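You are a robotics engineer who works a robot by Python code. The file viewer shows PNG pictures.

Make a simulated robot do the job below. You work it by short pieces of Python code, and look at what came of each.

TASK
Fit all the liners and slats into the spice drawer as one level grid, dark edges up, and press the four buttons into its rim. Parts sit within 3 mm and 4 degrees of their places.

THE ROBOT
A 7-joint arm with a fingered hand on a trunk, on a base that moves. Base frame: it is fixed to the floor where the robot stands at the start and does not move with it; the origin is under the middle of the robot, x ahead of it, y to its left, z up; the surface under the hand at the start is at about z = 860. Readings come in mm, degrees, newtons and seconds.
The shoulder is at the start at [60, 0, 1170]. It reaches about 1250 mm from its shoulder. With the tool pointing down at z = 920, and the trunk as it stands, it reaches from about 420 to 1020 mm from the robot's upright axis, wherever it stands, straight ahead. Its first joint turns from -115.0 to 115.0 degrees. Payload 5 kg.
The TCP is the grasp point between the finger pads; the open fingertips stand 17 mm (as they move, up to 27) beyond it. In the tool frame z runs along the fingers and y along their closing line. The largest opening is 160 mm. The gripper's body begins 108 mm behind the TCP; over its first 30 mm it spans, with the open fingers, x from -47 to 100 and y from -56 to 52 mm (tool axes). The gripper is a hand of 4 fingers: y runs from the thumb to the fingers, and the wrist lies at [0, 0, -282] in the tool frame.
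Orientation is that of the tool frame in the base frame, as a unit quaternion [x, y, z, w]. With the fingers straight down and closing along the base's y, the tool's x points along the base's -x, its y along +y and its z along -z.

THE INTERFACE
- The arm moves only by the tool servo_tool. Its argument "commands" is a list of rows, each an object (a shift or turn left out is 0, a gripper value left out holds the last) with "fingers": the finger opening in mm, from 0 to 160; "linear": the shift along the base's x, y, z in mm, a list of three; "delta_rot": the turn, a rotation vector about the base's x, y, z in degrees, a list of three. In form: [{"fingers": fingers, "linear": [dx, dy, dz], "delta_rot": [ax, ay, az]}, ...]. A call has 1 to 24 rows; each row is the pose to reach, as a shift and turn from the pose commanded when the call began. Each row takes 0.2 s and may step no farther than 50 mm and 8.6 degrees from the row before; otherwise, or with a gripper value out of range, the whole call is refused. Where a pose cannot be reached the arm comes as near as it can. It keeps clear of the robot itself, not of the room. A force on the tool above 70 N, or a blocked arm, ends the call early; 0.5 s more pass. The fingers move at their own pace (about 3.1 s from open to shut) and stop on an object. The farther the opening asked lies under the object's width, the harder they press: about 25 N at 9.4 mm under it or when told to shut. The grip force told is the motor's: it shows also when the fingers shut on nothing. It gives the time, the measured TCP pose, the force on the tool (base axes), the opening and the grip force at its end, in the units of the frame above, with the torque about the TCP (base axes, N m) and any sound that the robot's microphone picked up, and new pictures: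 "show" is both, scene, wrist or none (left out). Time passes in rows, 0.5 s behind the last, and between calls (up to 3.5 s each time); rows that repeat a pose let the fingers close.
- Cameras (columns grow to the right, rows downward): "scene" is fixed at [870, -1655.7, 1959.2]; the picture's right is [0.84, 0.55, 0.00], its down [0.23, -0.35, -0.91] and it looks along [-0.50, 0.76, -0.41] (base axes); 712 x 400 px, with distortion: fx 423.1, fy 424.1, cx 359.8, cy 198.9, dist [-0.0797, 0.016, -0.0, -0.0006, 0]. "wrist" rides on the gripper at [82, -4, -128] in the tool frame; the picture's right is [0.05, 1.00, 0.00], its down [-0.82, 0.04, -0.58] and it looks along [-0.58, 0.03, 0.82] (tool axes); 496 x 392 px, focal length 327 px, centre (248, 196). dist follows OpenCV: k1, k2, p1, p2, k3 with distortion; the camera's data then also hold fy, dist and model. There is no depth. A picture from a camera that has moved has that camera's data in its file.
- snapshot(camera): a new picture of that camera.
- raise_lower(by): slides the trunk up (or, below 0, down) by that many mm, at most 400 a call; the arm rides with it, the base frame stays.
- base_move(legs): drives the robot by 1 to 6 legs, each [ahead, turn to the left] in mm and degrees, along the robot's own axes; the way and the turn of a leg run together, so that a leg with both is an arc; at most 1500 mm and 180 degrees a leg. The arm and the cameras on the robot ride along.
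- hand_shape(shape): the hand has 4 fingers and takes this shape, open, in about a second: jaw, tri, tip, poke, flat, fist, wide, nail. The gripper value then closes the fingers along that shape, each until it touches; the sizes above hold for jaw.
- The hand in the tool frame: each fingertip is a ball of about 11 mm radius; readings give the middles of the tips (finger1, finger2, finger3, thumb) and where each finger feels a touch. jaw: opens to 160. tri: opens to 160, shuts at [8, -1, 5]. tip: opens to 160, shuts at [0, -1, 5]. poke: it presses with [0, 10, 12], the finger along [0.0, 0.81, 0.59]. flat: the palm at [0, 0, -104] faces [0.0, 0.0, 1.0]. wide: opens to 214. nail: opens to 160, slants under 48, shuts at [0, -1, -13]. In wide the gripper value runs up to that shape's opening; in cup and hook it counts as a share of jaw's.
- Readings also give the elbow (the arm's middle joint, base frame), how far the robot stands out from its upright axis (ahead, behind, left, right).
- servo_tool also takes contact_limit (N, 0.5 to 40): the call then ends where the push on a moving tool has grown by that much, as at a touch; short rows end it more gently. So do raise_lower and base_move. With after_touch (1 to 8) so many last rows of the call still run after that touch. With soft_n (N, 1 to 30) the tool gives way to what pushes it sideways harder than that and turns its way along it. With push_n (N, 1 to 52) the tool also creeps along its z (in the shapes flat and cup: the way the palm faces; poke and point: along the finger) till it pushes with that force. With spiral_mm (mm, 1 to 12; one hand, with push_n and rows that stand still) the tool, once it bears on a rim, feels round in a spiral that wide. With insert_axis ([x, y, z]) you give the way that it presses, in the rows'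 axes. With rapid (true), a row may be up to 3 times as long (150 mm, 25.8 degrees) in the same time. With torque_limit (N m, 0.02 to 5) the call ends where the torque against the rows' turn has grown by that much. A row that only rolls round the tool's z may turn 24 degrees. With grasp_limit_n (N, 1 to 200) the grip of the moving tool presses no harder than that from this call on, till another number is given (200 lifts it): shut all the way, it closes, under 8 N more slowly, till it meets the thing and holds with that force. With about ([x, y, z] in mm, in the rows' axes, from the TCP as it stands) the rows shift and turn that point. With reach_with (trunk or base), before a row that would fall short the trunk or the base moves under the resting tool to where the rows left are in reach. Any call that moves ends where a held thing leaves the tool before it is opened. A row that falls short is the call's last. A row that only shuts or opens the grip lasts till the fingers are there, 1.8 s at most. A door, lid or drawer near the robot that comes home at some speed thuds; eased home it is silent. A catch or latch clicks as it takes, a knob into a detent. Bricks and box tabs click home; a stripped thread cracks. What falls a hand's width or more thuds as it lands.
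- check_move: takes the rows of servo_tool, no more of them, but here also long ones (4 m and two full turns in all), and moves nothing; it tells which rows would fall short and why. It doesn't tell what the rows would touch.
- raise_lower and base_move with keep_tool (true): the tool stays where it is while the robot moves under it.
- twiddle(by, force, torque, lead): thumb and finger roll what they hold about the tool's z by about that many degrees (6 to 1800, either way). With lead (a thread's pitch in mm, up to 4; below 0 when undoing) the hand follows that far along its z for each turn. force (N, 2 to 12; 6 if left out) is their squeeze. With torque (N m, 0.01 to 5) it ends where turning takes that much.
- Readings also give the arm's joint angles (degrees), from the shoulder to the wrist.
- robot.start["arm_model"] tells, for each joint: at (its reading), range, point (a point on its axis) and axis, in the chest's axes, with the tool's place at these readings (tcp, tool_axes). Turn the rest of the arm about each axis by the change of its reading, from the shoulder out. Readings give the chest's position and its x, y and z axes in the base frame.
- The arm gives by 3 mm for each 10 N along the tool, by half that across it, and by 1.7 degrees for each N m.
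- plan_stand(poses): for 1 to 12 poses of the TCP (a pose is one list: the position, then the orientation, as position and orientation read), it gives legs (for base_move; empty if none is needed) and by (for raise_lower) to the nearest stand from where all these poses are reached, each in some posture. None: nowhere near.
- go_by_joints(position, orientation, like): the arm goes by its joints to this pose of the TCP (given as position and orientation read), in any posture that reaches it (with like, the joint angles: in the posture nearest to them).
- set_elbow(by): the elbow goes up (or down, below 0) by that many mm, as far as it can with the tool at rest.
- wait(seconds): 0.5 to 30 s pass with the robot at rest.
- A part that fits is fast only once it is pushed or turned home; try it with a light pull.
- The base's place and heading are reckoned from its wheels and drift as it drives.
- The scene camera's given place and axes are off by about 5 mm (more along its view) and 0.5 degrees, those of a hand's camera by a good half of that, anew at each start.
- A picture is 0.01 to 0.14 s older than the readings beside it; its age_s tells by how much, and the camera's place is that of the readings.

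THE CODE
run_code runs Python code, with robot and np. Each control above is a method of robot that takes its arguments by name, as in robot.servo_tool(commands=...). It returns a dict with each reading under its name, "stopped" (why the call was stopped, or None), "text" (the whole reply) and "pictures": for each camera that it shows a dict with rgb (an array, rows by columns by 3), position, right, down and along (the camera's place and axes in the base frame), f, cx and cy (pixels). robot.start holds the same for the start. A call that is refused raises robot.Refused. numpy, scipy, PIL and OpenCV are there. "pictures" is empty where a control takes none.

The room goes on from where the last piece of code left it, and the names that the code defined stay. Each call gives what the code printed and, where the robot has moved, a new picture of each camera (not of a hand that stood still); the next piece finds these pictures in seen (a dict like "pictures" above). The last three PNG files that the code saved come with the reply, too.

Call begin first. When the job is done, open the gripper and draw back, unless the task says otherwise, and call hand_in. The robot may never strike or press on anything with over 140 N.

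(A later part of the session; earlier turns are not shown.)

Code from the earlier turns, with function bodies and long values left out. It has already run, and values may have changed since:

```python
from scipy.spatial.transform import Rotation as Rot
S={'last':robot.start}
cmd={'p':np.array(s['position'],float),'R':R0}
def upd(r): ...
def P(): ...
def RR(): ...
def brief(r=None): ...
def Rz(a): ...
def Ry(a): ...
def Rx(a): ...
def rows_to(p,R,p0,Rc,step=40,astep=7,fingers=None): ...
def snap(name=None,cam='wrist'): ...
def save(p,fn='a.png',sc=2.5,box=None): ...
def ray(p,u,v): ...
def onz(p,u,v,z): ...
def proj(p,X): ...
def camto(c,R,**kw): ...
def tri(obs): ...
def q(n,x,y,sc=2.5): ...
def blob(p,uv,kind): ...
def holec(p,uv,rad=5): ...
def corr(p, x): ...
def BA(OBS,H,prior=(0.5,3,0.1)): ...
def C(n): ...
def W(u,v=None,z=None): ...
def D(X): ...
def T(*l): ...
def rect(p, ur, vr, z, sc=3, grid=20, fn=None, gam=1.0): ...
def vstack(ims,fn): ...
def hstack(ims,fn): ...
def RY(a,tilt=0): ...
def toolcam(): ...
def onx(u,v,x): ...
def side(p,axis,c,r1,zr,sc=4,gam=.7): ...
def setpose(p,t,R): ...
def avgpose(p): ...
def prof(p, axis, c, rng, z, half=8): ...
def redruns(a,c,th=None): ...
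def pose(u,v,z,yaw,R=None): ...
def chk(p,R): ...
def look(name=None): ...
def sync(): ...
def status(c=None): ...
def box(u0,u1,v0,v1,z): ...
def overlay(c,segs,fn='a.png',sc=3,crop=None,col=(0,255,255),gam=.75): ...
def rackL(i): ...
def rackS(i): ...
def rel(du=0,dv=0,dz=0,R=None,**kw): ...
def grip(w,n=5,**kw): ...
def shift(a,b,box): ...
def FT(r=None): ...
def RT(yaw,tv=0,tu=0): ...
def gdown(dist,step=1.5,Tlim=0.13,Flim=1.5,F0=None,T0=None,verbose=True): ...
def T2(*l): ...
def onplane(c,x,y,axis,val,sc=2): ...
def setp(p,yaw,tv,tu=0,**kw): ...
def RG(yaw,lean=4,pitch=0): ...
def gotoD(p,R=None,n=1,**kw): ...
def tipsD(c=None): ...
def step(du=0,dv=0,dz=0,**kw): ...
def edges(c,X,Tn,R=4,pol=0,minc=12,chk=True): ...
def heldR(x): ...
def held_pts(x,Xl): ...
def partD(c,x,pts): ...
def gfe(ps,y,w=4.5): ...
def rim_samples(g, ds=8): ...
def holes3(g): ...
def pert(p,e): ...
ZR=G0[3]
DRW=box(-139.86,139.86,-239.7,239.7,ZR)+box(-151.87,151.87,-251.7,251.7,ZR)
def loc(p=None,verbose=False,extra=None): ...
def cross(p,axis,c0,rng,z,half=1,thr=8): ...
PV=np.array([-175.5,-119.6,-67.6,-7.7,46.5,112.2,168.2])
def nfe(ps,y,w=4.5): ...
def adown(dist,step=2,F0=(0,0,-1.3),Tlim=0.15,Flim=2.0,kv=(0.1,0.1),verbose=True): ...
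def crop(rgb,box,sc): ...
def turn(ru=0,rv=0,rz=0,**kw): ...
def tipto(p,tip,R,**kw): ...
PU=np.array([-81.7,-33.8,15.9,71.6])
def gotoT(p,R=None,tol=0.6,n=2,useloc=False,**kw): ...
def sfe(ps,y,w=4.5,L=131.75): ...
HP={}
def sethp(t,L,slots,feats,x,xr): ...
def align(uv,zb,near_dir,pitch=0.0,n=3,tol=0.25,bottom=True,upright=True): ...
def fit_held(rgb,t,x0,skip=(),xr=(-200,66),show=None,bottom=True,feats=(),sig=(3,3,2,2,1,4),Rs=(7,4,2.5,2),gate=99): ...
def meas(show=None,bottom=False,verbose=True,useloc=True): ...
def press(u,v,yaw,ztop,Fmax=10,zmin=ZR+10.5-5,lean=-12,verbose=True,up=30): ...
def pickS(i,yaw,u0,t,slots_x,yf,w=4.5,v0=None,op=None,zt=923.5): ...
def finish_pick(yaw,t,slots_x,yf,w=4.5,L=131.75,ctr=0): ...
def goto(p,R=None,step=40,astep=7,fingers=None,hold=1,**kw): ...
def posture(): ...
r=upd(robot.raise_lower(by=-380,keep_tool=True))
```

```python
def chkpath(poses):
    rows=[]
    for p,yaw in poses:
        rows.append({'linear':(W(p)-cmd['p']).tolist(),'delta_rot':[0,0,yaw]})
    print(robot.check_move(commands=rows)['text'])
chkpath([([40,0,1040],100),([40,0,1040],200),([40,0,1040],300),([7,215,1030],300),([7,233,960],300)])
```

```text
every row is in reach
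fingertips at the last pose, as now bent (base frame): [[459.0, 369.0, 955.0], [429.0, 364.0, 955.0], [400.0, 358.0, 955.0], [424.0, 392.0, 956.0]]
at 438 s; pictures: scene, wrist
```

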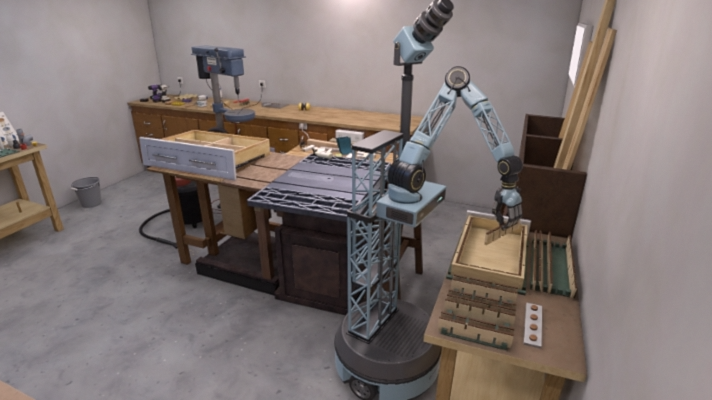

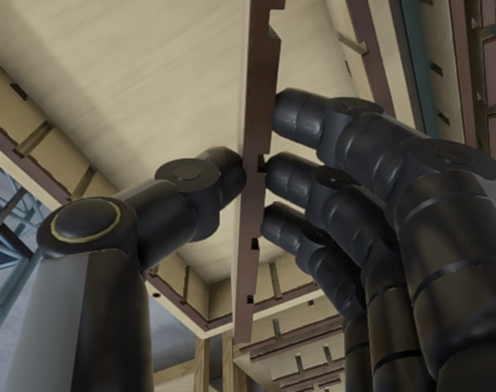

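```python
for a in(-20,80,180):
    r=goto(W(40,0,1040),RG(a,4.5),astep=6,hold=0)
posture()
r=goto(W(7,215,1030),step=25); posture(); r=goto(W(7,232,1003),step=10,hold=2); posture()
B=meas(); B=align((0,233.4),936.5,(1,0),bottom=False,n=2,tol=.35); meas(show='a.png',bottom=True); overlay(HP['c'],DRW,'b.png',sc=2)
```

```text
[-68.5, 29.1, -54.9, 130.5, -147.3, -36.9, -111.0] [190.9, 231.8, 1660.0] [320.0, -70.0] chest 1235.0
[-88.9, 34.8, -52.5, 123.1, -144.6, -42.3, -87.9] [100.3, 305.6, 1629.7] [130.0, -100.0] chest 1234.7
[-87.5, 37.6, -49.3, 122.2, -141.9, -40.6, -88.3] [108.6, 328.4, 1614.4] [140.0, -100.0] chest 1234.7
x [-6.68 -0.04 -0.2   0.22 -0.08  4.56] [(36, 49), (57, 57), (0, 0), None, 0.3, -0.3, 0.3] 
 far [-131.75  231.98  943.07] mid [ -0.   231.09 943.  ] near [131.75 230.2  942.93] top [   0.03  231.1  1003.  ]
 err far [ 0.   -1.44  6.55] near [-0.   -3.18  6.44] roll 4.56 lean [0. 0.]
 err far [ 0.33 -0.08  0.27] near [ 0.33 -0.04 -0.28] roll 4.56 lean [0.1 0.1]
x [-6.69 -0.08 -0.2   0.11 -0.05  5.04] [(44, 50), (56, 60), (40, 58), None, 0.3, -0.2, 0.3] 
 far [-131.41  233.63  936.72] mid [  0.34 233.89 936.49] near [132.09 234.15 936.26] top [  0.45 233.45 996.49]
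at 454 s; pictures: scene, wrist, a.png, b.png
```

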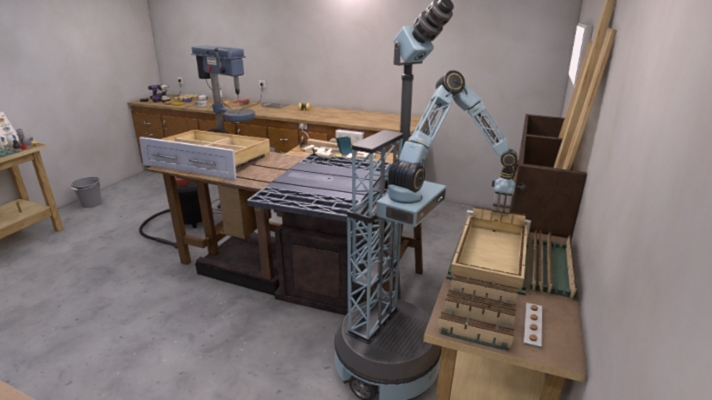

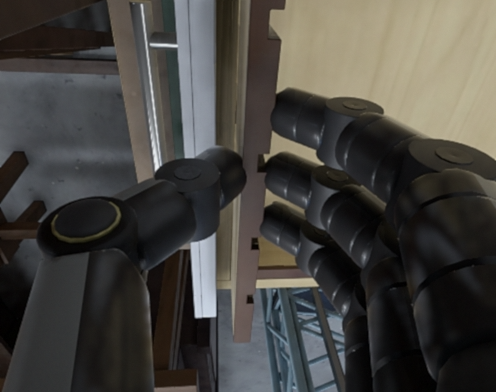

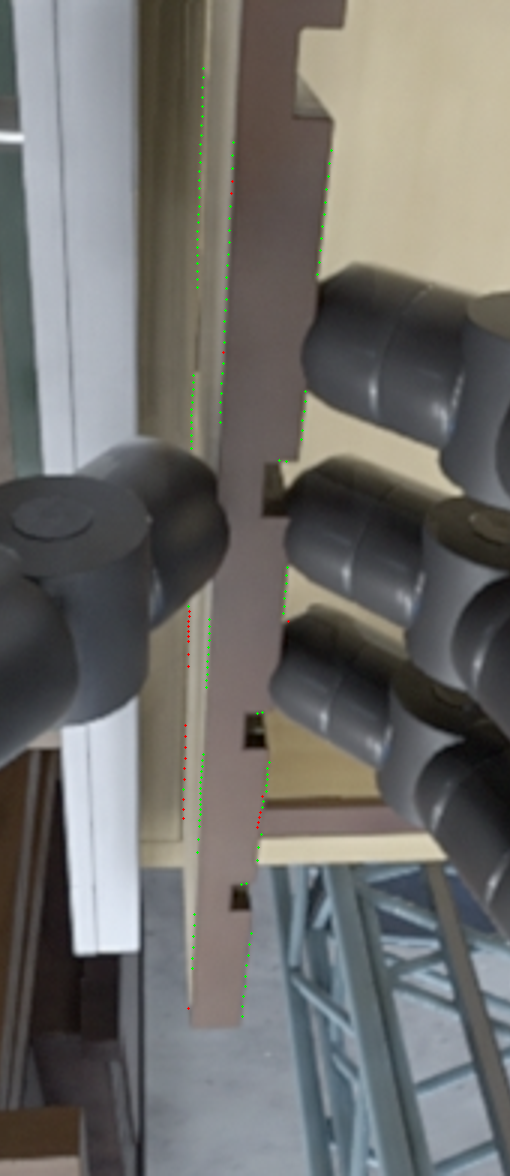

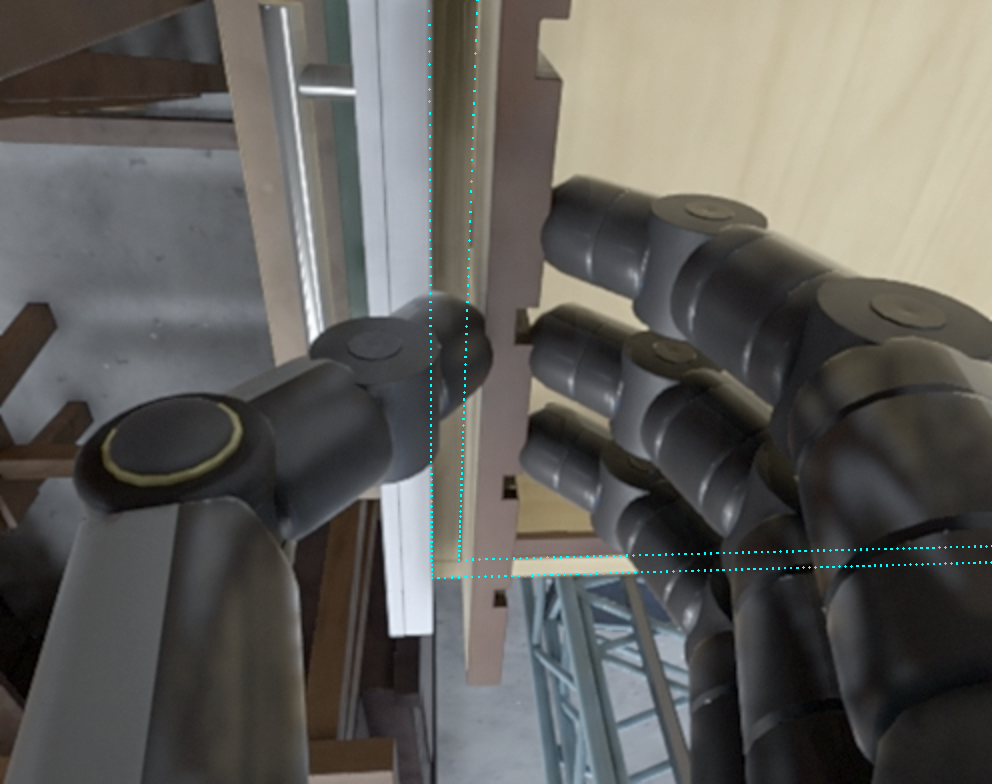

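```python
F0=(0,0,-1.1)
ok=adown(9,step=1.5,F0=F0,Tlim=0.09,Flim=1.2); B=meas()
if ok:
    ok=adown(B[1][2]-911.5,step=3,F0=F0,Tlim=0.12,Flim=2); B=meas(show='a.png'); print(tipsD(HP['c']))
```

```text
z 995.4 dF [-0.14 -0.22 -0.02] T [0.01 0.02 0.01] w 9.0 
 z 992.8 dF [-0.23  0.45 -0.51] T [ 0.01 -0.03 -0.04] w 9.0 
 z 992.5 dF [0.01 0.01 0.17] T [ 0.02 -0.02  0.03] w 9.0 
 z 991.2 dF [ 0.12 -0.71  0.11] T [-0.03  0.04  0.  ] w 9.0 
 z 988.8 dF [-0.07 -0.42  0.17] T [-0.05 -0.    0.02] w 8.3 
 z 985.6 dF [ 0.2  -0.2  -0.08] T [-0.   -0.02 -0.02] w 8.2 
x [-6.64 -0.12 -0.16  0.28 -0.13  4.56] [(38, 48), (59, 59), (0, 0), None, -0.9, 0.1, 0.1] 
 far [-131.92  234.23  926.11] mid [ -0.17 234.18 925.83] near [131.58 234.14 925.54] top [ -0.04 234.32 985.82]
 z 983.5 dF [-0.17 -0.53 -0.41] T [ 0.01 -0.01 -0.01] w 8.2 
 z 980.3 dF [-0.47 -0.51 -0.29] T [ 0.   -0.05 -0.02] w 8.2 
 z 978.6 dF [ 0.17 -0.81 -0.  ] T [-0.05 -0.03 -0.01] w 8.3 
 z 974.1 dF [ 0.04 -0.81  0.37] T [-0.05  0.01  0.02] w 8.6 
 z 972.8 dF [ 0.43 -0.66  0.62] T [-0.05  0.01 -0.03] w 8.6 
x [-6.65 -0.17 -0.19  0.32 -0.09  4.56] [(37, 51), (62, 62), (0, 0), None, 0.3, -0.2, 0.3] 
 far [-132.69  234.46  913.01] mid [ -0.94 234.29 912.75] near [130.81 234.12 912.5 ] top [ -0.82 234.35 972.75]
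[[ 36.69 221.01 967.92]
 [  5.39 220.35 967.68]
 [-24.12 221.51 967.38]
 [  6.16 250.64 968.74]]
at 462 s; pictures: scene, wrist, a.png
```

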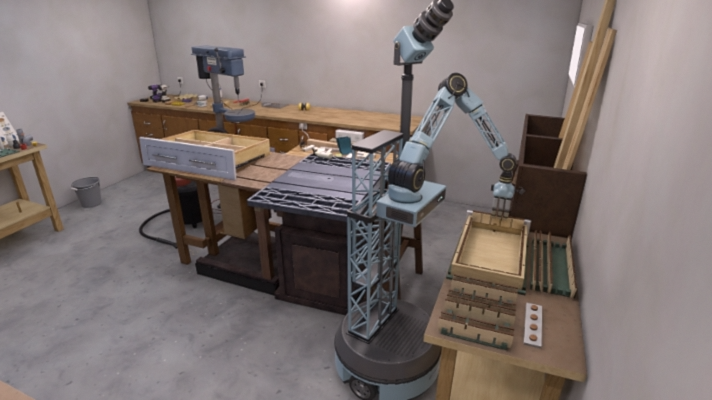

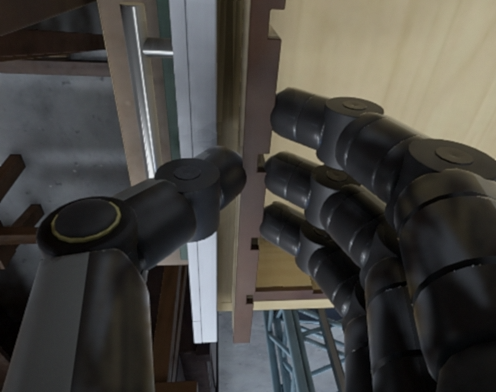

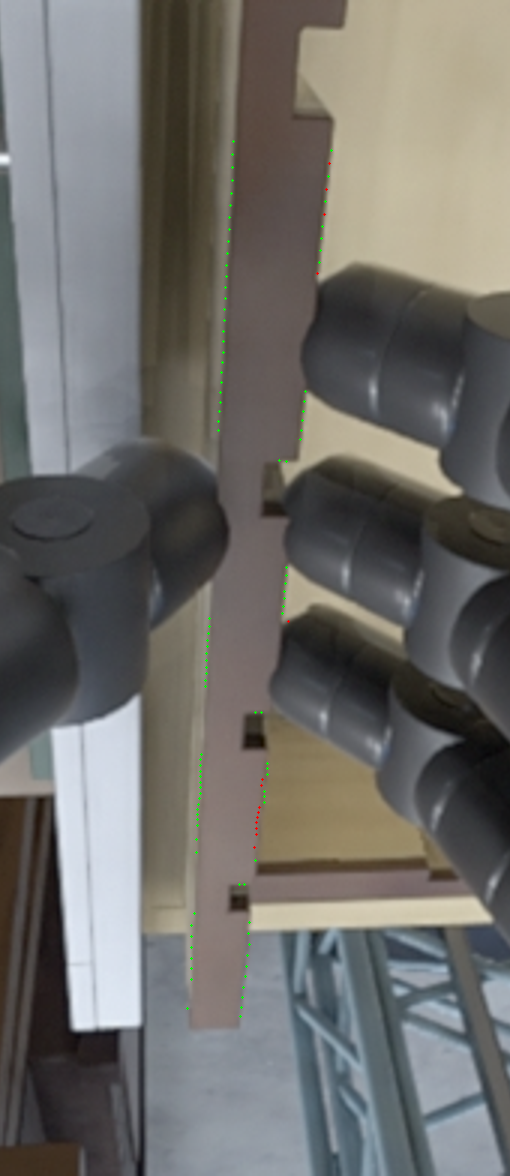

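```python
step(0.5,-0.5,-2); r=grip(18,4); step(0,-5,35); c=loc(); overlay(c,DRW,sc=2); posture()
```

```text
-> [  6.27 233.66 970.6 ] F [-0.1  -1.49 -0.07] T [ 0.01 -0.   -0.02] w 8.6 
-> [   8.69  228.9  1007.3 ] F [-0.32 -0.22  0.68] T [0.05 0.02 0.03] w 17.6 
[-87.8, 37.4, -50.0, 122.2, -141.9, -40.9, -89.0] [107.0, 323.7, 1617.0] [140.0, -100.0] chest 1234.5
at 465 s; pictures: scene, wrist, a.png
```

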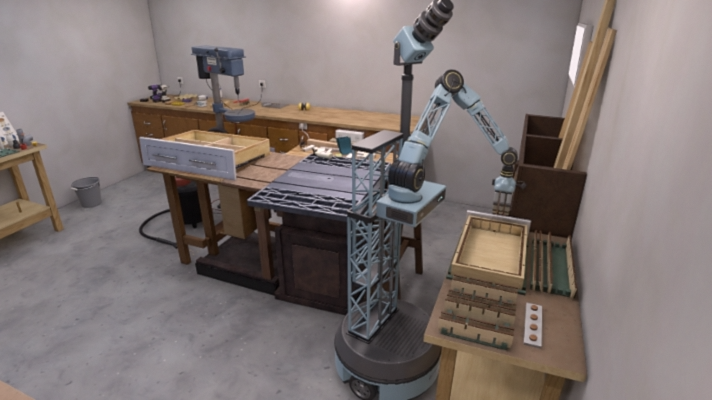

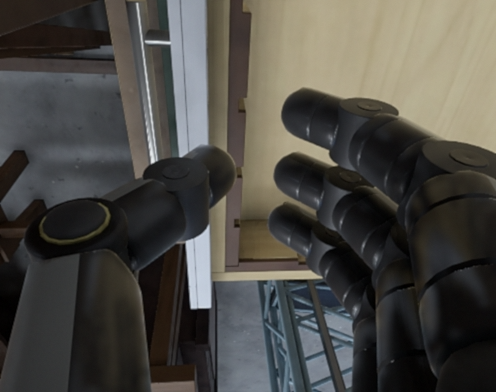

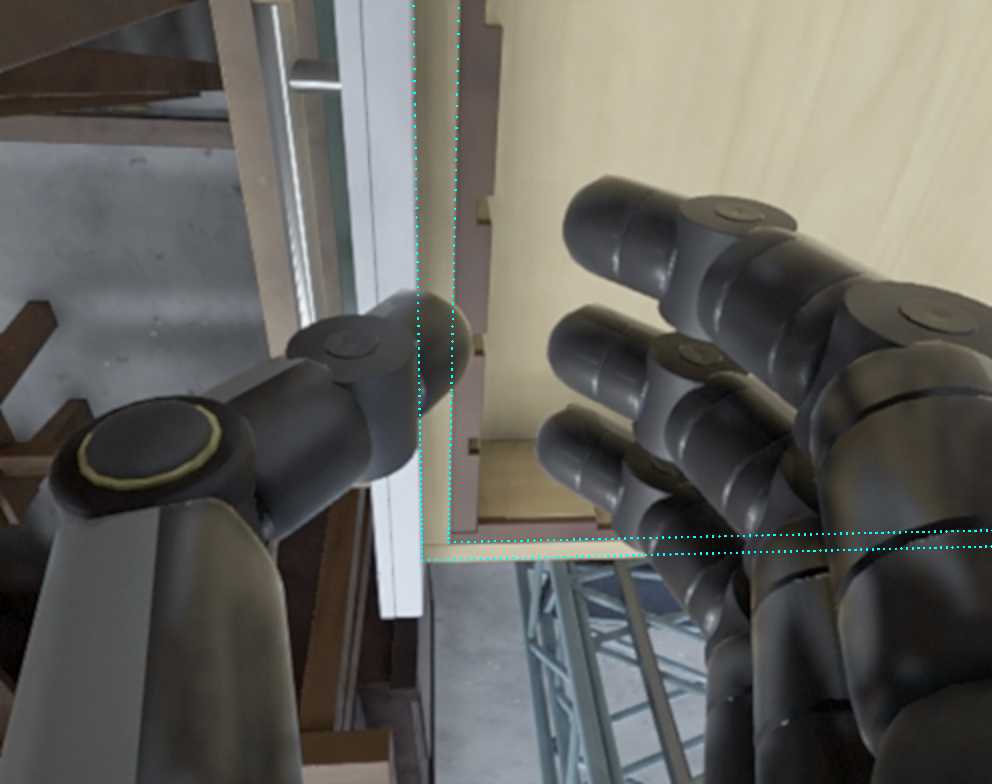

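```python
r=goto(W(20,100,1060)); r=goto(W(30,0,1130),RG(120,0)); r=goto(W(30,0,1130),RG(30,0)); posture()
pg=W(30,0,1130); Rg_=RG(-30,0)
r=upd(robot.go_by_joints(position=pg.tolist(),orientation=Rg_.as_quat().tolist(),like=[-15,15,0,120,0,50,-50])); print(r['stopped']); posture(); cmd['p']=pg; cmd['R']=Rg_
r=goto(W(0,10,1150),RY(0,33),fingers=160,hold=10); c=loc(verbose=True); status(c); posture(); rect(c,(-160,160),(-260,270),ZR,sc=2.8,fn='a.png')
```

```text
[-87.7, 53.3, -95.5, 129.1, -122.5, -71.4, 11.0] [118.0, 397.5, 1535.2] [180.0, -220.0] chest 1233.9
None
[-17.6, 8.8, 2.0, 128.6, -0.6, 42.7, -51.2] [174.8, 38.5, 1723.0] None chest 1234.7
loc [ 0.97 -0.3  -0.2 ] [-0.01 -0.05 -0.04] 282 3
D [   1.69    9.5  1149.77] cmdD [   0.   10. 1150.] yaw,rx,ry [-0.3  -0.17 32.81] F [0.78 0.35 0.1 ] T [-0.03  0.02 -0.02] w 158.9 g 0.0 stop None {'mean force': [0.13, -0.15, 0.15]}
[-12.6, 22.3, 7.2, 112.7, 2.0, 77.7, -82.0] [284.4, 57.4, 1678.8] [320.0, -160.0] chest 1234.7
at 484 s; pictures: scene, wrist, a.png
```

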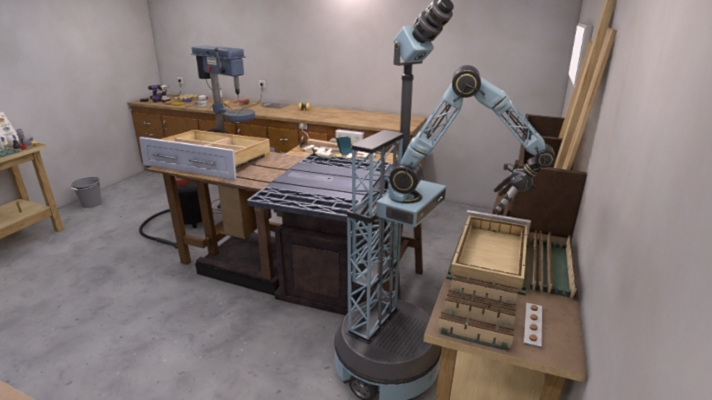

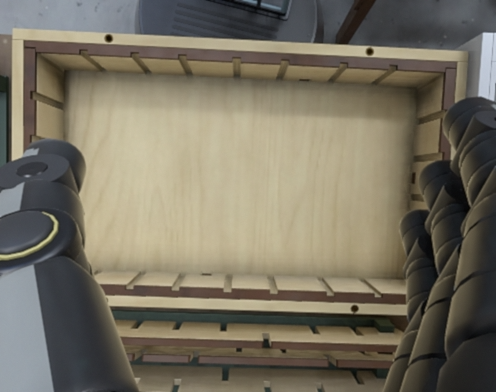

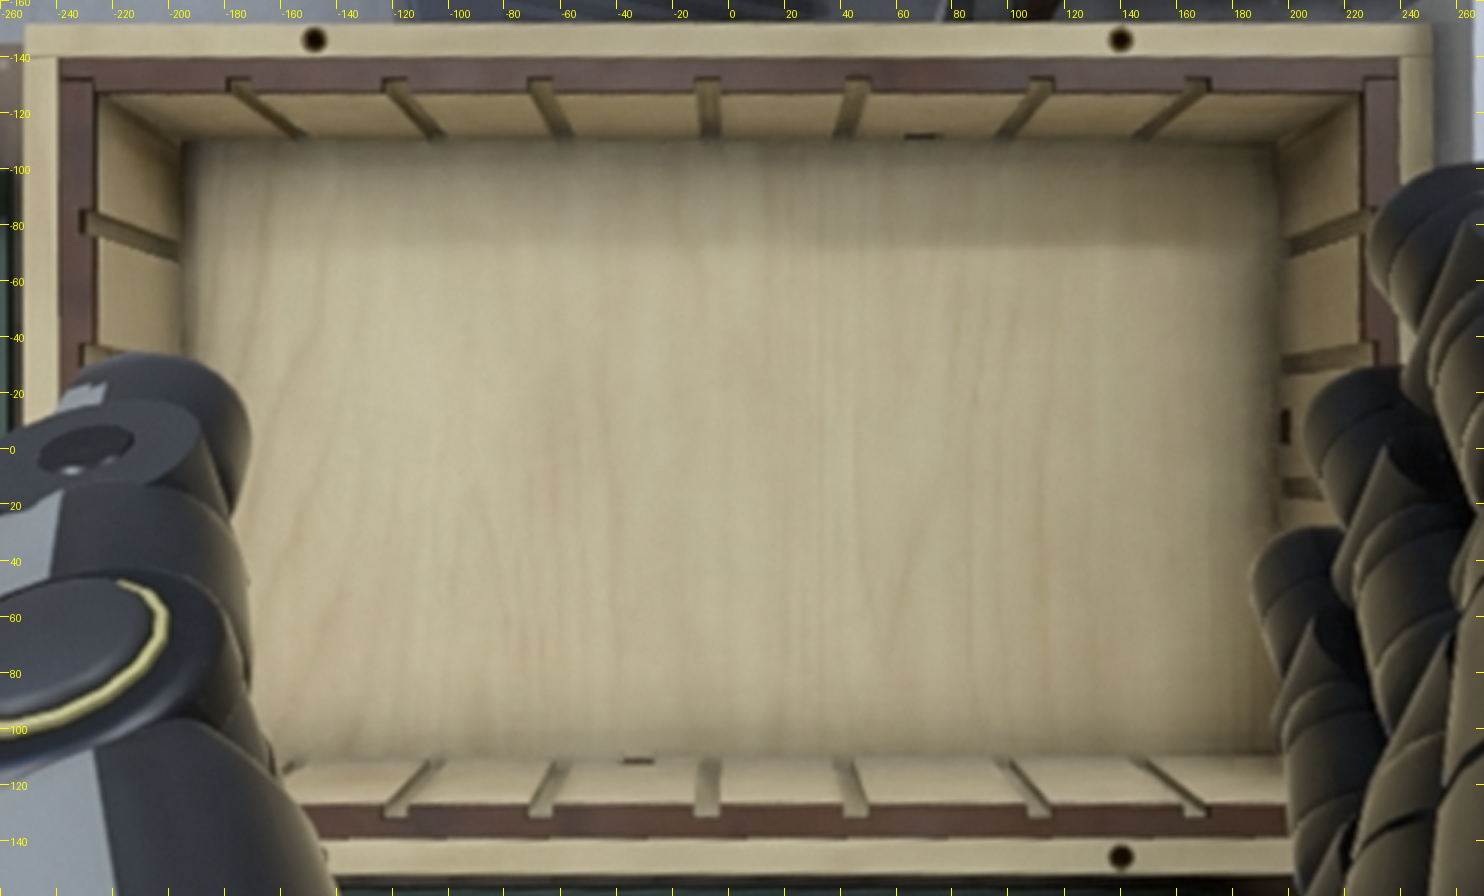

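```python
def groove_edges(skipV=(),skipU=()):
    out=[]; zs=np.arange(882,926,6.); o=np.ones(len(zs))
    for s_ in(-1,1):
        for i,v in enumerate(PV):
            if i in skipV: continue
            for e in(-1,1): out.append((np.stack([s_*127.85*o,(v+e*4.5)*o,zs],1),[0,-e,0],[0,0,1]))
        for i,u in enumerate(PU):
            if i in skipU: continue
            for e in(-1,1): out.append((np.stack([(u+e*4.5)*o,s_*227.3*o,zs],1),[-e,0,0],[0,0,1]))
    return out
EXTRA=groove_edges()
c=loc(verbose=True)
r=goto(W(0,-300,1080),RG(0,4),fingers=11)
pickS(3,0,5,8,{'top':-PU},0,w=5.5,op=13); posture()
```

```text
loc [ 0.97 -0.25 -0.19] [-0.01 -0.04 -0.04] 560 3
D [   5.41 -498.14  950.92] cmdD [   5.  -499.2  952. ] yaw,rx,ry [-0.05  3.97  0.23] F [0.  0.  0.3] T [0.01 0.01 0.  ] w 13.0 g 0.0 stop None {}
[33.2, 38.4, -2.4, 109.3, 7.1, 35.5, -142.2] [346.9, -189.8, 1600.5]
-> [   5.16 -497.93  931.1 ] F [ 0.09 -0.1   0.1 ] T [ 0.02 -0.   -0.03] w 13.1 
-> [   4.96 -500.44  926.3 ] F [-0.71 -1.65  3.44] T [0.16 0.06 0.05] w 12.7 
-> [   4.67 -501.4   924.2 ] F [-0.82 -2.59  0.7 ] T [0.09 0.05 0.04] w 12.7 stopped in row 4: the force on the tool changed by as much as was asked; the commanded pose now lies on the row's line, as far along as the tool got
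D [   4.88 -499.08  923.01] cmdD [   4.67 -501.4   924.2 ] yaw,rx,ry [0.09 4.46 0.23] F [ 0.51  0.51 -1.1 ] T [ 0.07 -0.07  0.04] w 3.0 g 24.9 stop None {'mean force': [0.18, -0.86, 1.09], 'touch': [[29.8, 5.2, 4.9], [0.3, 4.1, 6.1], [-30.0, 3.3, 4.6], [0.0, -4.5, 5.1]]}
[[29.8, 5.2, 4.9], [0.3, 4.1, 6.1], [-30.0, 3.3, 4.6], [0.0, -4.5, 5.1]]
rack [ 5.8   1.43 -3.05  0.42 -0.01  4.89] [(33, 33), (68, 68), (43, 47), 0.1, 0.0, 0.5, -0.4]
[[ 130.84 -498.65  925.72]
 [  -0.91 -497.91  926.19]
 [-132.66 -497.17  926.67]
 [  -1.13 -498.36  866.19]]
-> [   4.94 -500.03  932.5 ] F [ 0.05  0.52 -0.79] T [-0.02 -0.06  0.04] w 2.8 
-> [   5.22 -500.7   958.7 ] F [ 0.17  0.41 -0.56] T [ 0.01 -0.    0.01] w 2.8 
lifted [ 5.75  1.37 -3.08  0.43  0.34  5.24] [(45, 49), (68, 68), (47, 47), 0.2, 0.1, -2.0, -0.2]
[33.5, 38.0, -2.3, 109.0, 7.0, 36.7, -142.4] [341.5, -188.3, 1600.3] [360.0, -90.0] chest 1235.5
at 500 s; pictures: scene, wrist, a.png
```

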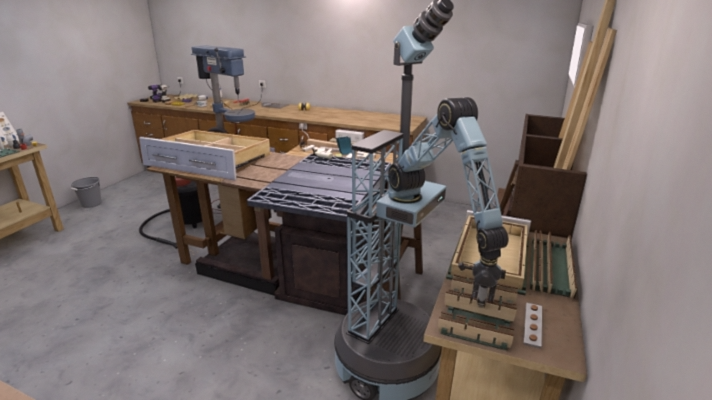

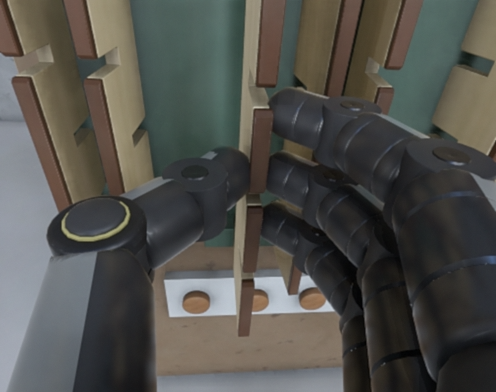

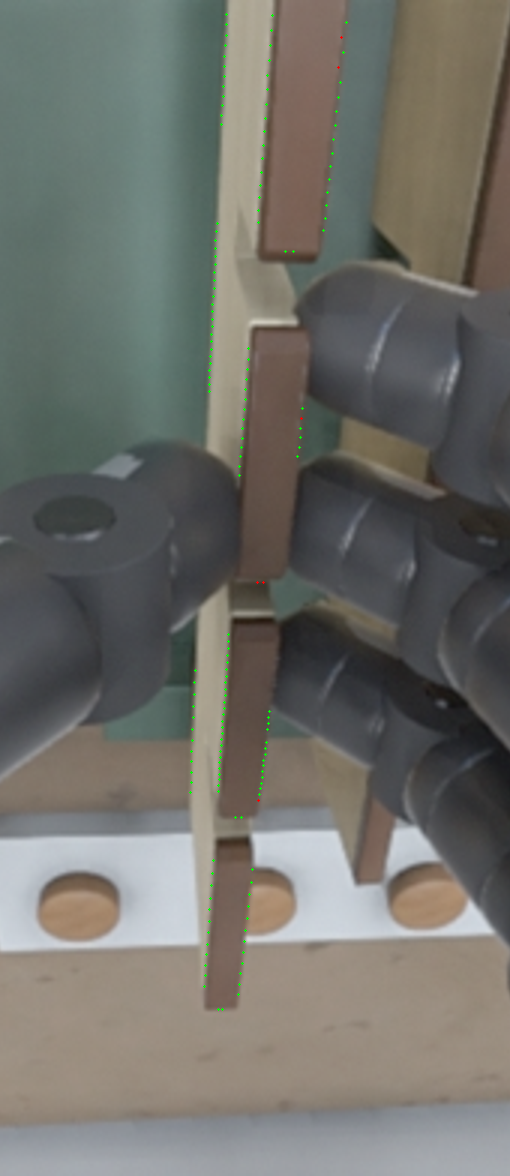

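```python
r=rel(0,0,50,step=10); r=goto(W(5.5,PV[3],1003),RG(0.4,5.2),step=25,hold=2); posture()
EXTRA=groove_edges(skipV=(3,))
B=meas(); B=align((0,PV[3]),936,(-1,0),bottom=False,n=2,tol=.3); meas(show='a.png',bottom=True); c=loc(verbose=True)
def gseg(): return [(X[0],X[-1]) for X,o,t in groove_edges()]
overlay(c,DRW+gseg(),'b.png',sc=4,crop=(130,190,370,392))
```

```text
[-11.2, 20.2, 4.5, 136.5, 10.2, 23.8, -95.7] [268.1, 43.1, 1687.7] [320.0, -150.0] chest 1234.4
x [ 5.55  1.34 -3.1   0.37  0.36  5.24] [(35, 52), (67, 67), (0, 0), None, -0.0, -1.1, 0.0] 
 far [130.43  -5.26 944.43] mid [ -1.31  -5.4  946.32] near [-133.04   -5.54  948.21] top [  -0.45   -5.76 1006.31]
 err far [-1.34  2.37  8.43] near [-1.32  2.11 12.23] roll 5.24 lean [ 0.9 -0.4]
 err far [0.83 0.4  0.35] near [0.83 0.15 0.02] roll 5.24 lean [-0.1 -0.2]
 err far [1.02 0.38 0.22] near [1.02 0.16 0.02] roll 5.24 lean [-0.  -0.1]
x [ 5.51  1.35 -3.12  0.38  0.18  5.04] [(32, 49), (67, 67), (47, 47), -0.2, -0.1, -0.8, 0.3] 
 far [132.79  -7.13 936.22] mid [  1.04  -7.22 936.13] near [-130.71   -7.3   936.03] top [  0.99  -7.55 996.12]
loc [ 0.38 -0.13  0.53] [-0.   -0.02 -0.  ] 80 0
at 508 s; pictures: scene, wrist, a.png, b.png
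```

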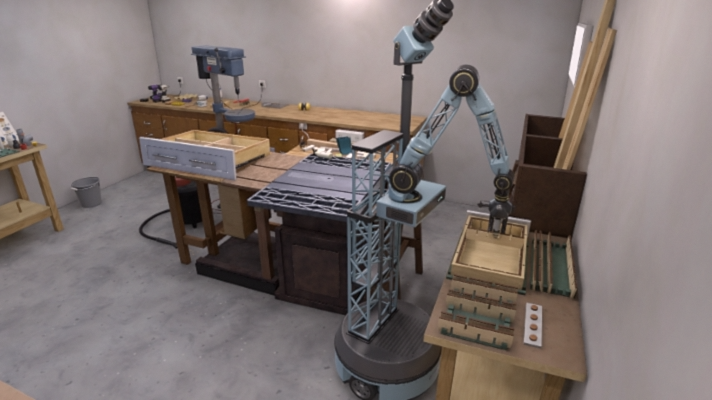

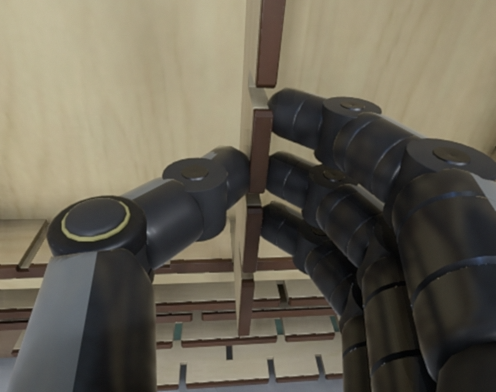

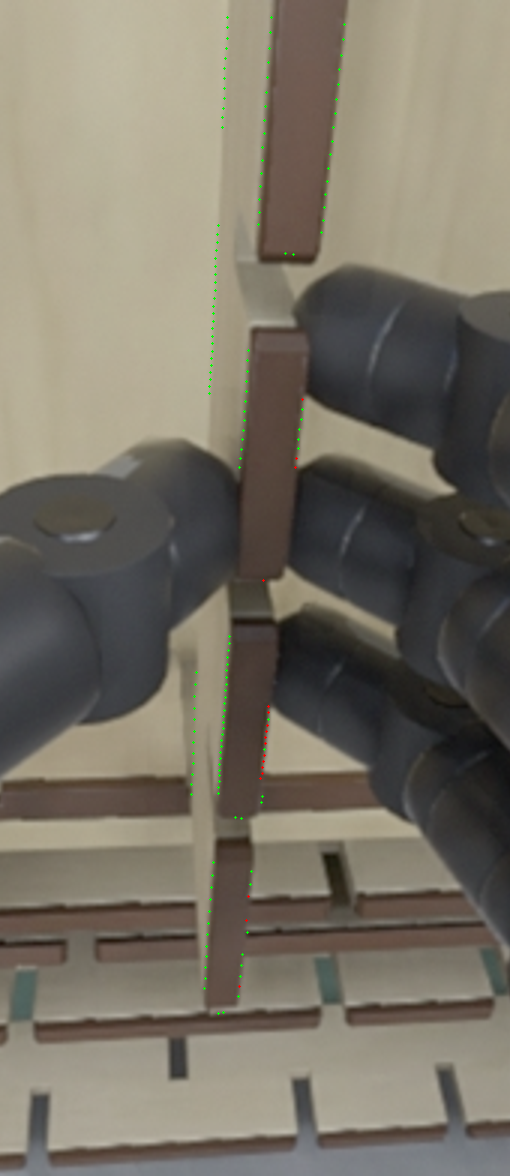

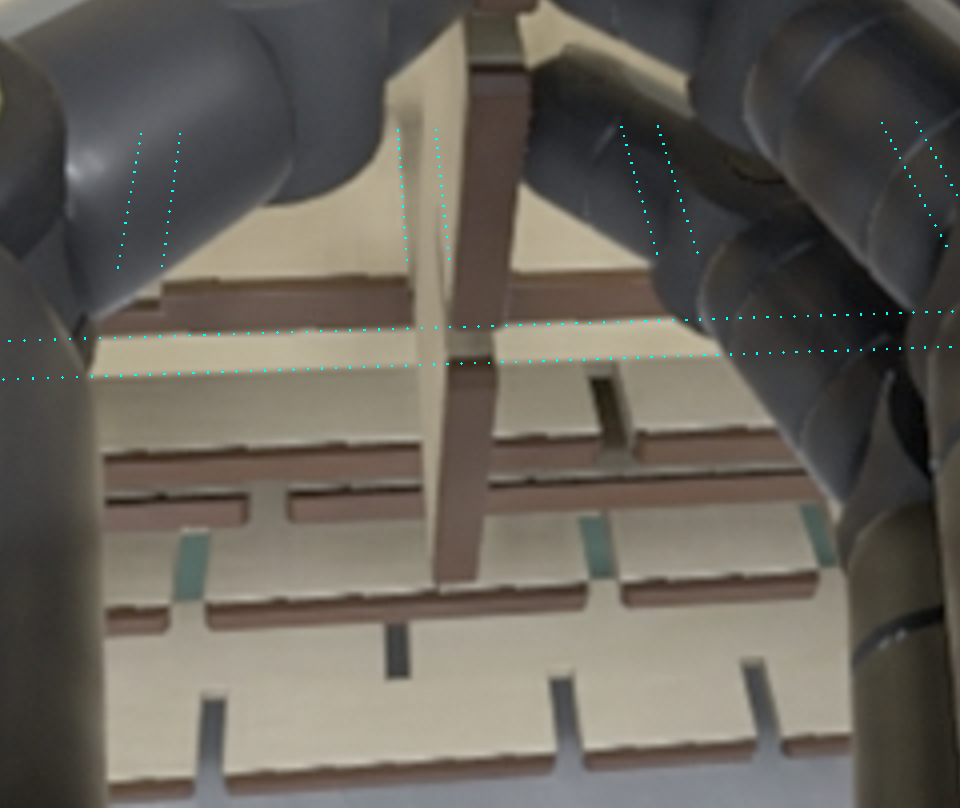

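```python
r=rel(-0.7,-0.4,-2,hold=2); B=meas()
F0=(0,0,-0.7)
ok=adown(8,step=1.3,F0=F0,Tlim=0.09,Flim=1.2); B=meas()
```

```text
x [ 5.57  1.34 -3.12  0.33  0.48  5.24] [(34, 51), (68, 68), (0, 0), 0.2, 0.0, -1.0, -0.2] 
 far [131.73  -7.31 933.72] mid [ -0.01  -7.53 934.31] near [-131.76   -7.75  934.91] top [  0.26  -7.57 994.31]
 z 988.6 dF [ 0.43 -0.25  0.18] T [ 0.    0.   -0.01] w 2.9 
 z 987.8 dF [-0.19 -0.15 -0.14] T [0. 0. 0.] w 2.9 
 z 985.3 dF [-0.1   0.05  0.25] T [-0.01 -0.04 -0.01] w 2.9 
 z 985.4 dF [ 0.3   0.12 -0.12] T [ 0.02 -0.01  0.02] w 2.9 
 z 983.7 dF [ 0.31 -0.2  -0.08] T [ 0.03 -0.01 -0.02] w 2.9 
 z 983.1 dF [-0.25 -0.11 -0.11] T [0.   0.   0.02] w 2.9 
 z 983.2 dF [ 0.36 -0.38  0.27] T [-0.04 -0.03  0.  ] w 2.9 
x [ 5.57  1.28 -3.1   0.31  0.55  5.24] [(32, 51), (68, 68), (0, 0), 0.2, 0.0, -1.1, -0.2] 
 far [129.56  -6.74 925.29] mid [ -2.18  -7.07 926.11] near [-133.93   -7.4   926.92] top [ -1.81  -7.06 986.1 ]
at 513 s; pictures: scene, wrist
```

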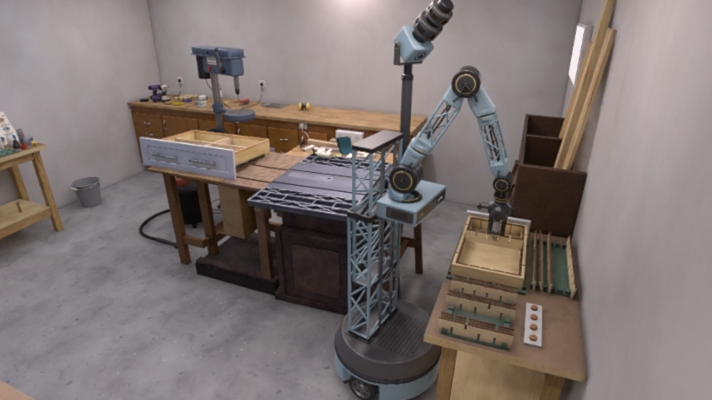

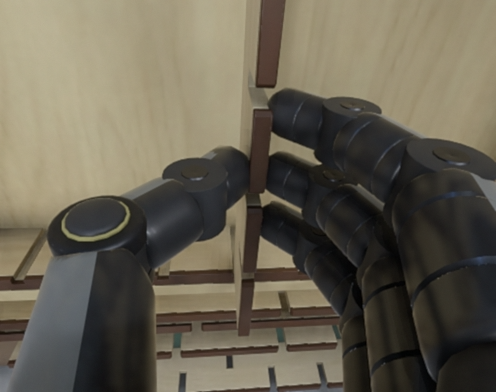

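```python
def sink(uv,zend,F0,stp=3.5,Tlim=0.13,Flim=2.0,verbose=True):
    F0=np.array(F0,float); dF=np.zeros(3); last=None
    for it in range(40):
        B=meas(verbose=False); z=B[1][2]
        if z<=zend+0.6: return True
        e=(np.array(uv)-B[1][:2]); sh=np.where(np.abs(e)>0.45,np.clip(e*0.6,-1.2,1.2),0)
        sh=np.where(np.abs(dF[:2])>1.3,np.clip(dF[:2]*0.12,-.6,.6),sh)
        r=rel(sh[0],sh[1],-min(stp,z-zend),hold=2); F,Tq=FT(r); dF=F-F0
        hit=dF[2]>Flim or np.linalg.norm(dF[:2])>7 or np.abs(Tq[:2]).max()>Tlim+0.04*np.linalg.norm(dF[:2])
        if verbose or hit: print(' was',B[1],'dz ends',round(B[0][2]-B[2][2],1),'dF',dF,'T',Tq)
        if hit: return False
    return False
ok=sink((0,PV[3]),876,F0)
if ok: adown(7,step=1.5,F0=F0,Flim=1.5)
B=meas()
```

```text
was [ -2.13  -7.1  926.1 ] dz ends -1.6 dF [ 0.14  0.27 -0.21] T [ 0.    0.   -0.04]
 was [ -0.75  -8.13 922.39] dz ends -1.0 dF [-1.99  0.53  0.2 ] T [0.05 0.02 0.02]
 was [  0.43  -8.56 918.56] dz ends -1.0 dF [-4.78 -0.16  2.17] T [-0.03 -0.08  0.04]
x [ 5.47  1.25 -3.29  0.48 -0.    5.24] [(25, 52), (68, 68), (0, 0), -0.1, None, -0.5, -0.0] 
 far [132.45  -8.16 916.86] mid [  0.7   -8.07 916.16] near [-131.04   -7.99  915.46] top [  0.39  -8.21 976.16]
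at 516 s; pictures: scene, wrist
```

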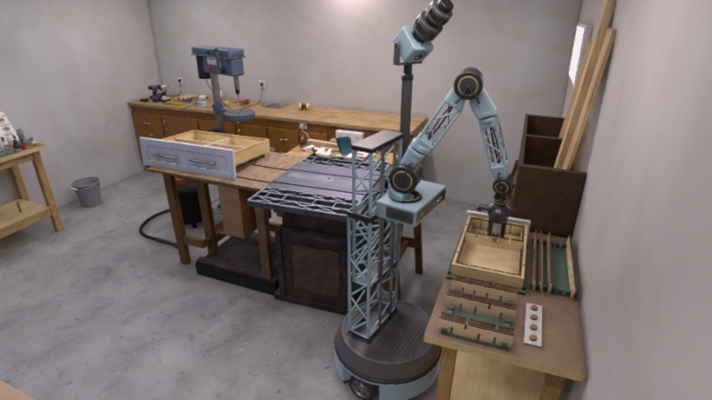

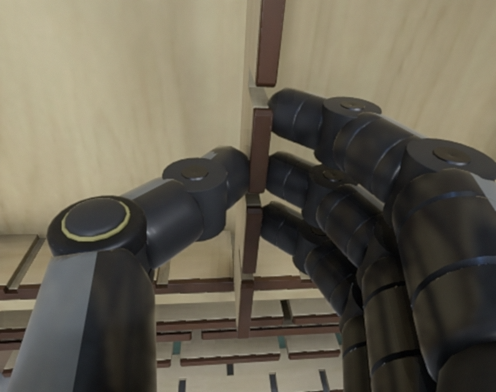

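```python
step(-1.3,0,0)
def sink(uv,zend,F0,stp=3.5,Tlim=0.13,Flim=2.0,verbose=True):
    F0=np.array(F0,float); dF=np.zeros(3); uv=np.array(uv,float); nh=0
    for it in range(50):
        B=meas(verbose=False); z=B[1][2]
        if z<=zend+0.6: return True
        e=(uv-B[1][:2]); sh=np.where(np.abs(e)>0.6,np.clip(e*0.5,-0.8,0.8),0)
        big=np.abs(dF[:2])>1.3
        sh=np.where(big,np.clip(dF[:2]*0.2,-1,1),sh); uv=np.where(big,np.where(np.sign(dF[:2])*(uv-B[1][:2])<0.5,B[1][:2]+np.sign(dF[:2])*0.6,uv),uv)
        dz=0 if np.abs(dF[:2]).max()>3 else min(stp,z-zend)
        r=rel(sh[0],sh[1],-dz,hold=2); F,Tq=FT(r); dF=F-F0; lat=np.linalg.norm(dF[:2])
        hit=dF[2]>Flim+0.5*lat or lat>9 or np.abs(Tq[:2]).max()>Tlim+0.04*lat
        if verbose or hit: print(' was',B[1],'dz ends',round(B[0][2]-B[2][2],1),'dF',dF,'T',Tq)
        if hit: return False
    return False
ok=sink((-1,PV[3]),876,F0)
if ok: adown(7,step=1.5,F0=F0,Flim=1.5)
B=meas()
```

```text
-> [  5.36  -9.35 972.2 ] F [-1.2   0.18 -0.25] T [ 0.   -0.04 -0.02] w 2.9 
 was [  0.24  -7.86 914.91] dz ends -0.2 dF [-0.11 -0.55 -0.06] T [-0.04 -0.    0.01]
 was [ -0.76  -6.71 911.97] dz ends -1.5 dF [-0.07 -0.12 -0.14] T [-0.   -0.01  0.  ]
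 was [ -1.29  -7.21 909.34] dz ends -0.7 dF [-0.25  0.37  0.25] T [0.01 0.01 0.02]
 was [ -1.24  -7.48 904.85] dz ends -1.8 dF [-0.26  0.3  -0.12] T [-0.01 -0.03 -0.02]
 was [ -1.18  -7.22 901.88] dz ends -0.8 dF [-0.16 -0.92 -0.12] T [-0.02  0.02  0.01]
 was [ -1.25  -6.88 898.29] dz ends 0.1 dF [-0.19 -0.28 -0.06] T [-0.04  0.01  0.02]
 was [ -2.06  -6.92 894.67] dz ends -0.8 dF [ 0.16 -0.55 -0.58] T [-0.04 -0.02  0.01]
 was [ -2.14  -6.94 891.14] dz ends -1.0 dF [-1.54  0.91 -0.39] T [ 0.01 -0.03  0.06]
 was [ -0.4   -8.09 887.67] dz ends -0.5 dF [-0.87 -0.08  0.38] T [-0.03 -0.01  0.03]
 was [ -0.31  -7.88 883.23] dz ends -0.3 dF [-1.72  2.24  1.6 ] T [-0.02 -0.04  0.04]
 was [ -0.21  -8.11 880.17] dz ends 0.8 dF [-2.04  2.52  1.03] T [ 0.05 -0.03  0.04]
 was [ -0.81  -8.26 877.52] dz ends 0.4 dF [ 0.14 -0.25 -0.06] T [-0.03 -0.05  0.03]
 z 931.1 dF [-0.24 -0.07  0.17] T [-0.03  0.01  0.04] w 2.7 
 z 929.3 dF [-0.18  0.91  1.71] T [-0.01 -0.01  0.04] w 2.7 
x [ 5.73  0.87 -3.18  0.4   0.18  5.24] [(38, 52), (66, 67), (0, 0), None, 0.2, -0.7, -0.0] 
 far [130.96  -8.24 872.78] mid [ -0.79  -8.41 872.64] near [-132.54   -8.58  872.51] top [ -0.85  -8.44 932.64]
at 527 s; pictures: scene, wrist
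```

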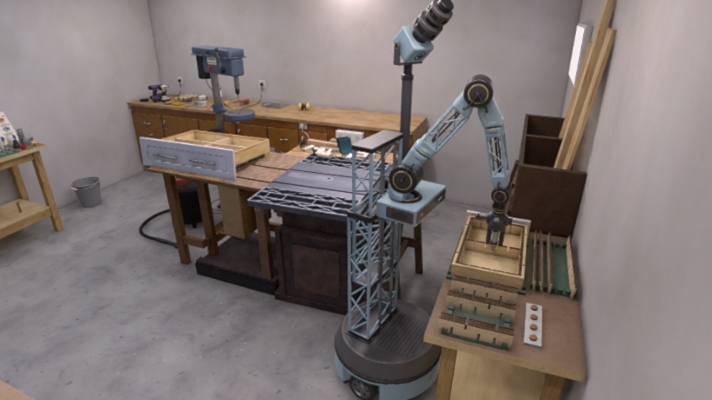

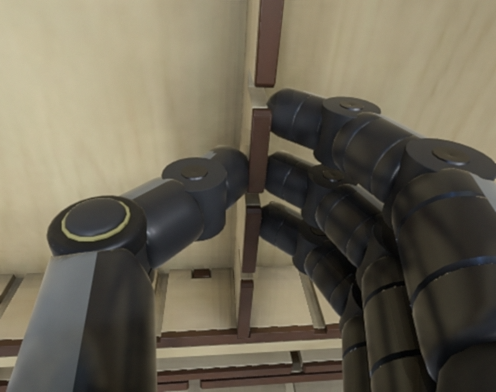

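```python
r=grip(16,3); step(0,0,15,step=4); step(0,0,60,fingers=120)
r=goto(W(0,-8,1060),RY(0,33),fingers=160,hold=6); c=loc(verbose=True); status(c); posture()
r=gotoT([70,-8,1010],RY(0,33),n=0); c1=loc(verbose=True); i1=rect(c1,(110,160),(-40,25),ZR,sc=10,grid=10)
r=gotoT([-60,-8,1010],RY(0,33),n=0); c2=loc(verbose=True); i2=rect(c2,(-160,-110),(-40,25),ZR,sc=10,grid=10); hstack([i2,i1],'a.png')
print(cross(c1,'u',-7.7,(120,155),ZR,half=2),cross(c1,'u',-30,(120,155),ZR,half=2),cross(c2,'u',-7.7,(-155,-120),ZR,half=2),cross(c2,'u',-30,(-155,-120),ZR,half=2))
for cc in(c1,c2): print(cross(cc,'u',-7.7,(-95,90),ZR,half=2))
```

```text
-> [  4.18  -8.6  943.4 ] F [-0.27 -0.3   0.13] T [-0.   -0.01 -0.03] w 15.6 
-> [   4.02   -7.86 1002.2 ] F [-0.23 -0.05  0.33] T [-0.   -0.01  0.  ] w 79.8 
loc [ 0.42 -0.59 -0.53] [-0.02 -0.05 -0.02] 322 1
D [   0.43   -6.1  1058.37] cmdD [  -0.   -8. 1060.] yaw,rx,ry [-0.18  0.56 33.19] F [ 0.08 -0.12  0.  ] T [-0.01  0.    0.01] w 160.0 g 0.2 stop None {'mean force': [0.36, -0.06, 0.62]}
[-16.2, 29.6, 0.7, 115.4, 3.5, 68.1, -86.4] [331.5, 80.0, 1644.4] [320.0, -160.0] chest 1235.5
loc [ 0.61 -0.17  0.6 ] [-0.   -0.01  0.  ] 153 0
loc [ 1.26 -0.34  0.09] [-0.03 -0.02 -0.06] 155 2
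[132.9 139.8 141.5 151.8] [122.  124.9 127.  139.6 141.4 151.8] [-151.9 -139.9 -132.8 -131.2] [-153.6 -151.8 -140.  -138.5 -128.1 -126.5]
[-39.7 -37.4 -35.9 -31.3 -28.2 -26.6  10.1  13.1  19.8  21.4  23.   65.8  67.9  72.   76.6  78.5]
[-88.  -85.6 -83.6 -82.1 -76.9 -75.1 -40.3 -38.4 -29.6 -27.7   9.2  10.9  17.8  19.4  64.7  66.4  70.3  72.4  74.1  75.9]
at 536 s; pictures: scene, wrist, a.png
```

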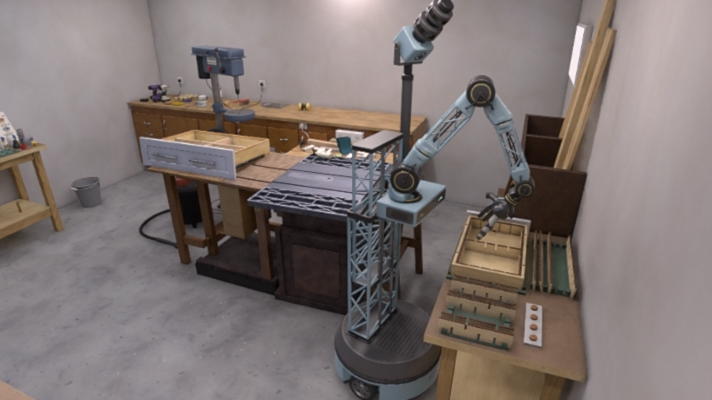

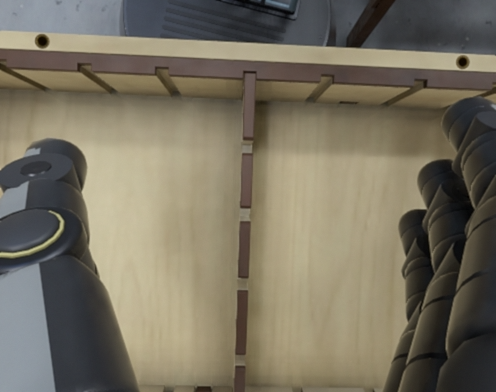

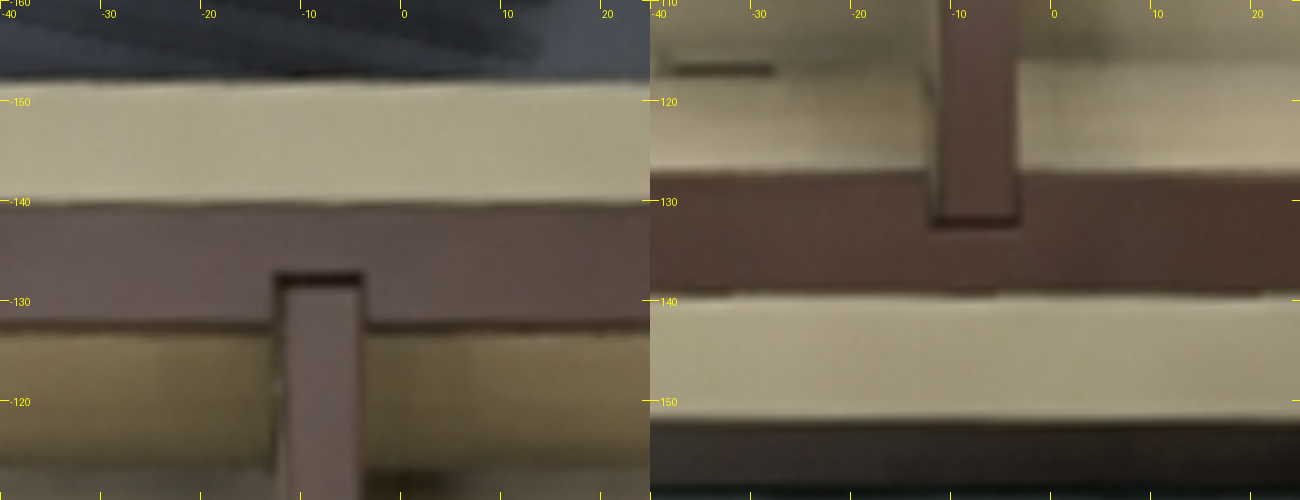

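```python
r=goto(W(100,0,1060),RG(-45,0),fingers=18,hold=0); r=goto(W(230,0,1030),RG(-90,28),fingers=18,hold=8); posture()
r=gotoT([335,0,965],RG(-90,28),n=1); c=status(); print(tipsD()); posture()
rect(c,(280,400),(-60,70),926,sc=5,gam=.7,fn='a.png',grid=10)
```

```text
[-24.8, 27.3, -7.7, 124.1, 30.2, 0.8, -22.8] [299.3, 105.9, 1661.5] [250.0, -260.0] chest 1234.6
D [336.15  -1.24 963.21] cmdD [335.  -0. 965.] yaw,rx,ry [-89.77   0.41 -28.29] F [ 0.55 -0.31 -0.2 ] T [ 0.02 -0.   -0.02] w 19.0 g 0.1 stop None {}
[[355.42  29.18 967.24]
 [356.73  -1.11 966.33]
 [356.64 -30.41 966.95]
 [318.89  -0.89 949.49]]
[-21.9, 41.0, -6.5, 108.3, 29.1, 3.0, -22.2] [396.5, 131.4, 1584.1] [240.0, -250.0] chest 1235.8
at 543 s; pictures: scene, wrist, a.png
```

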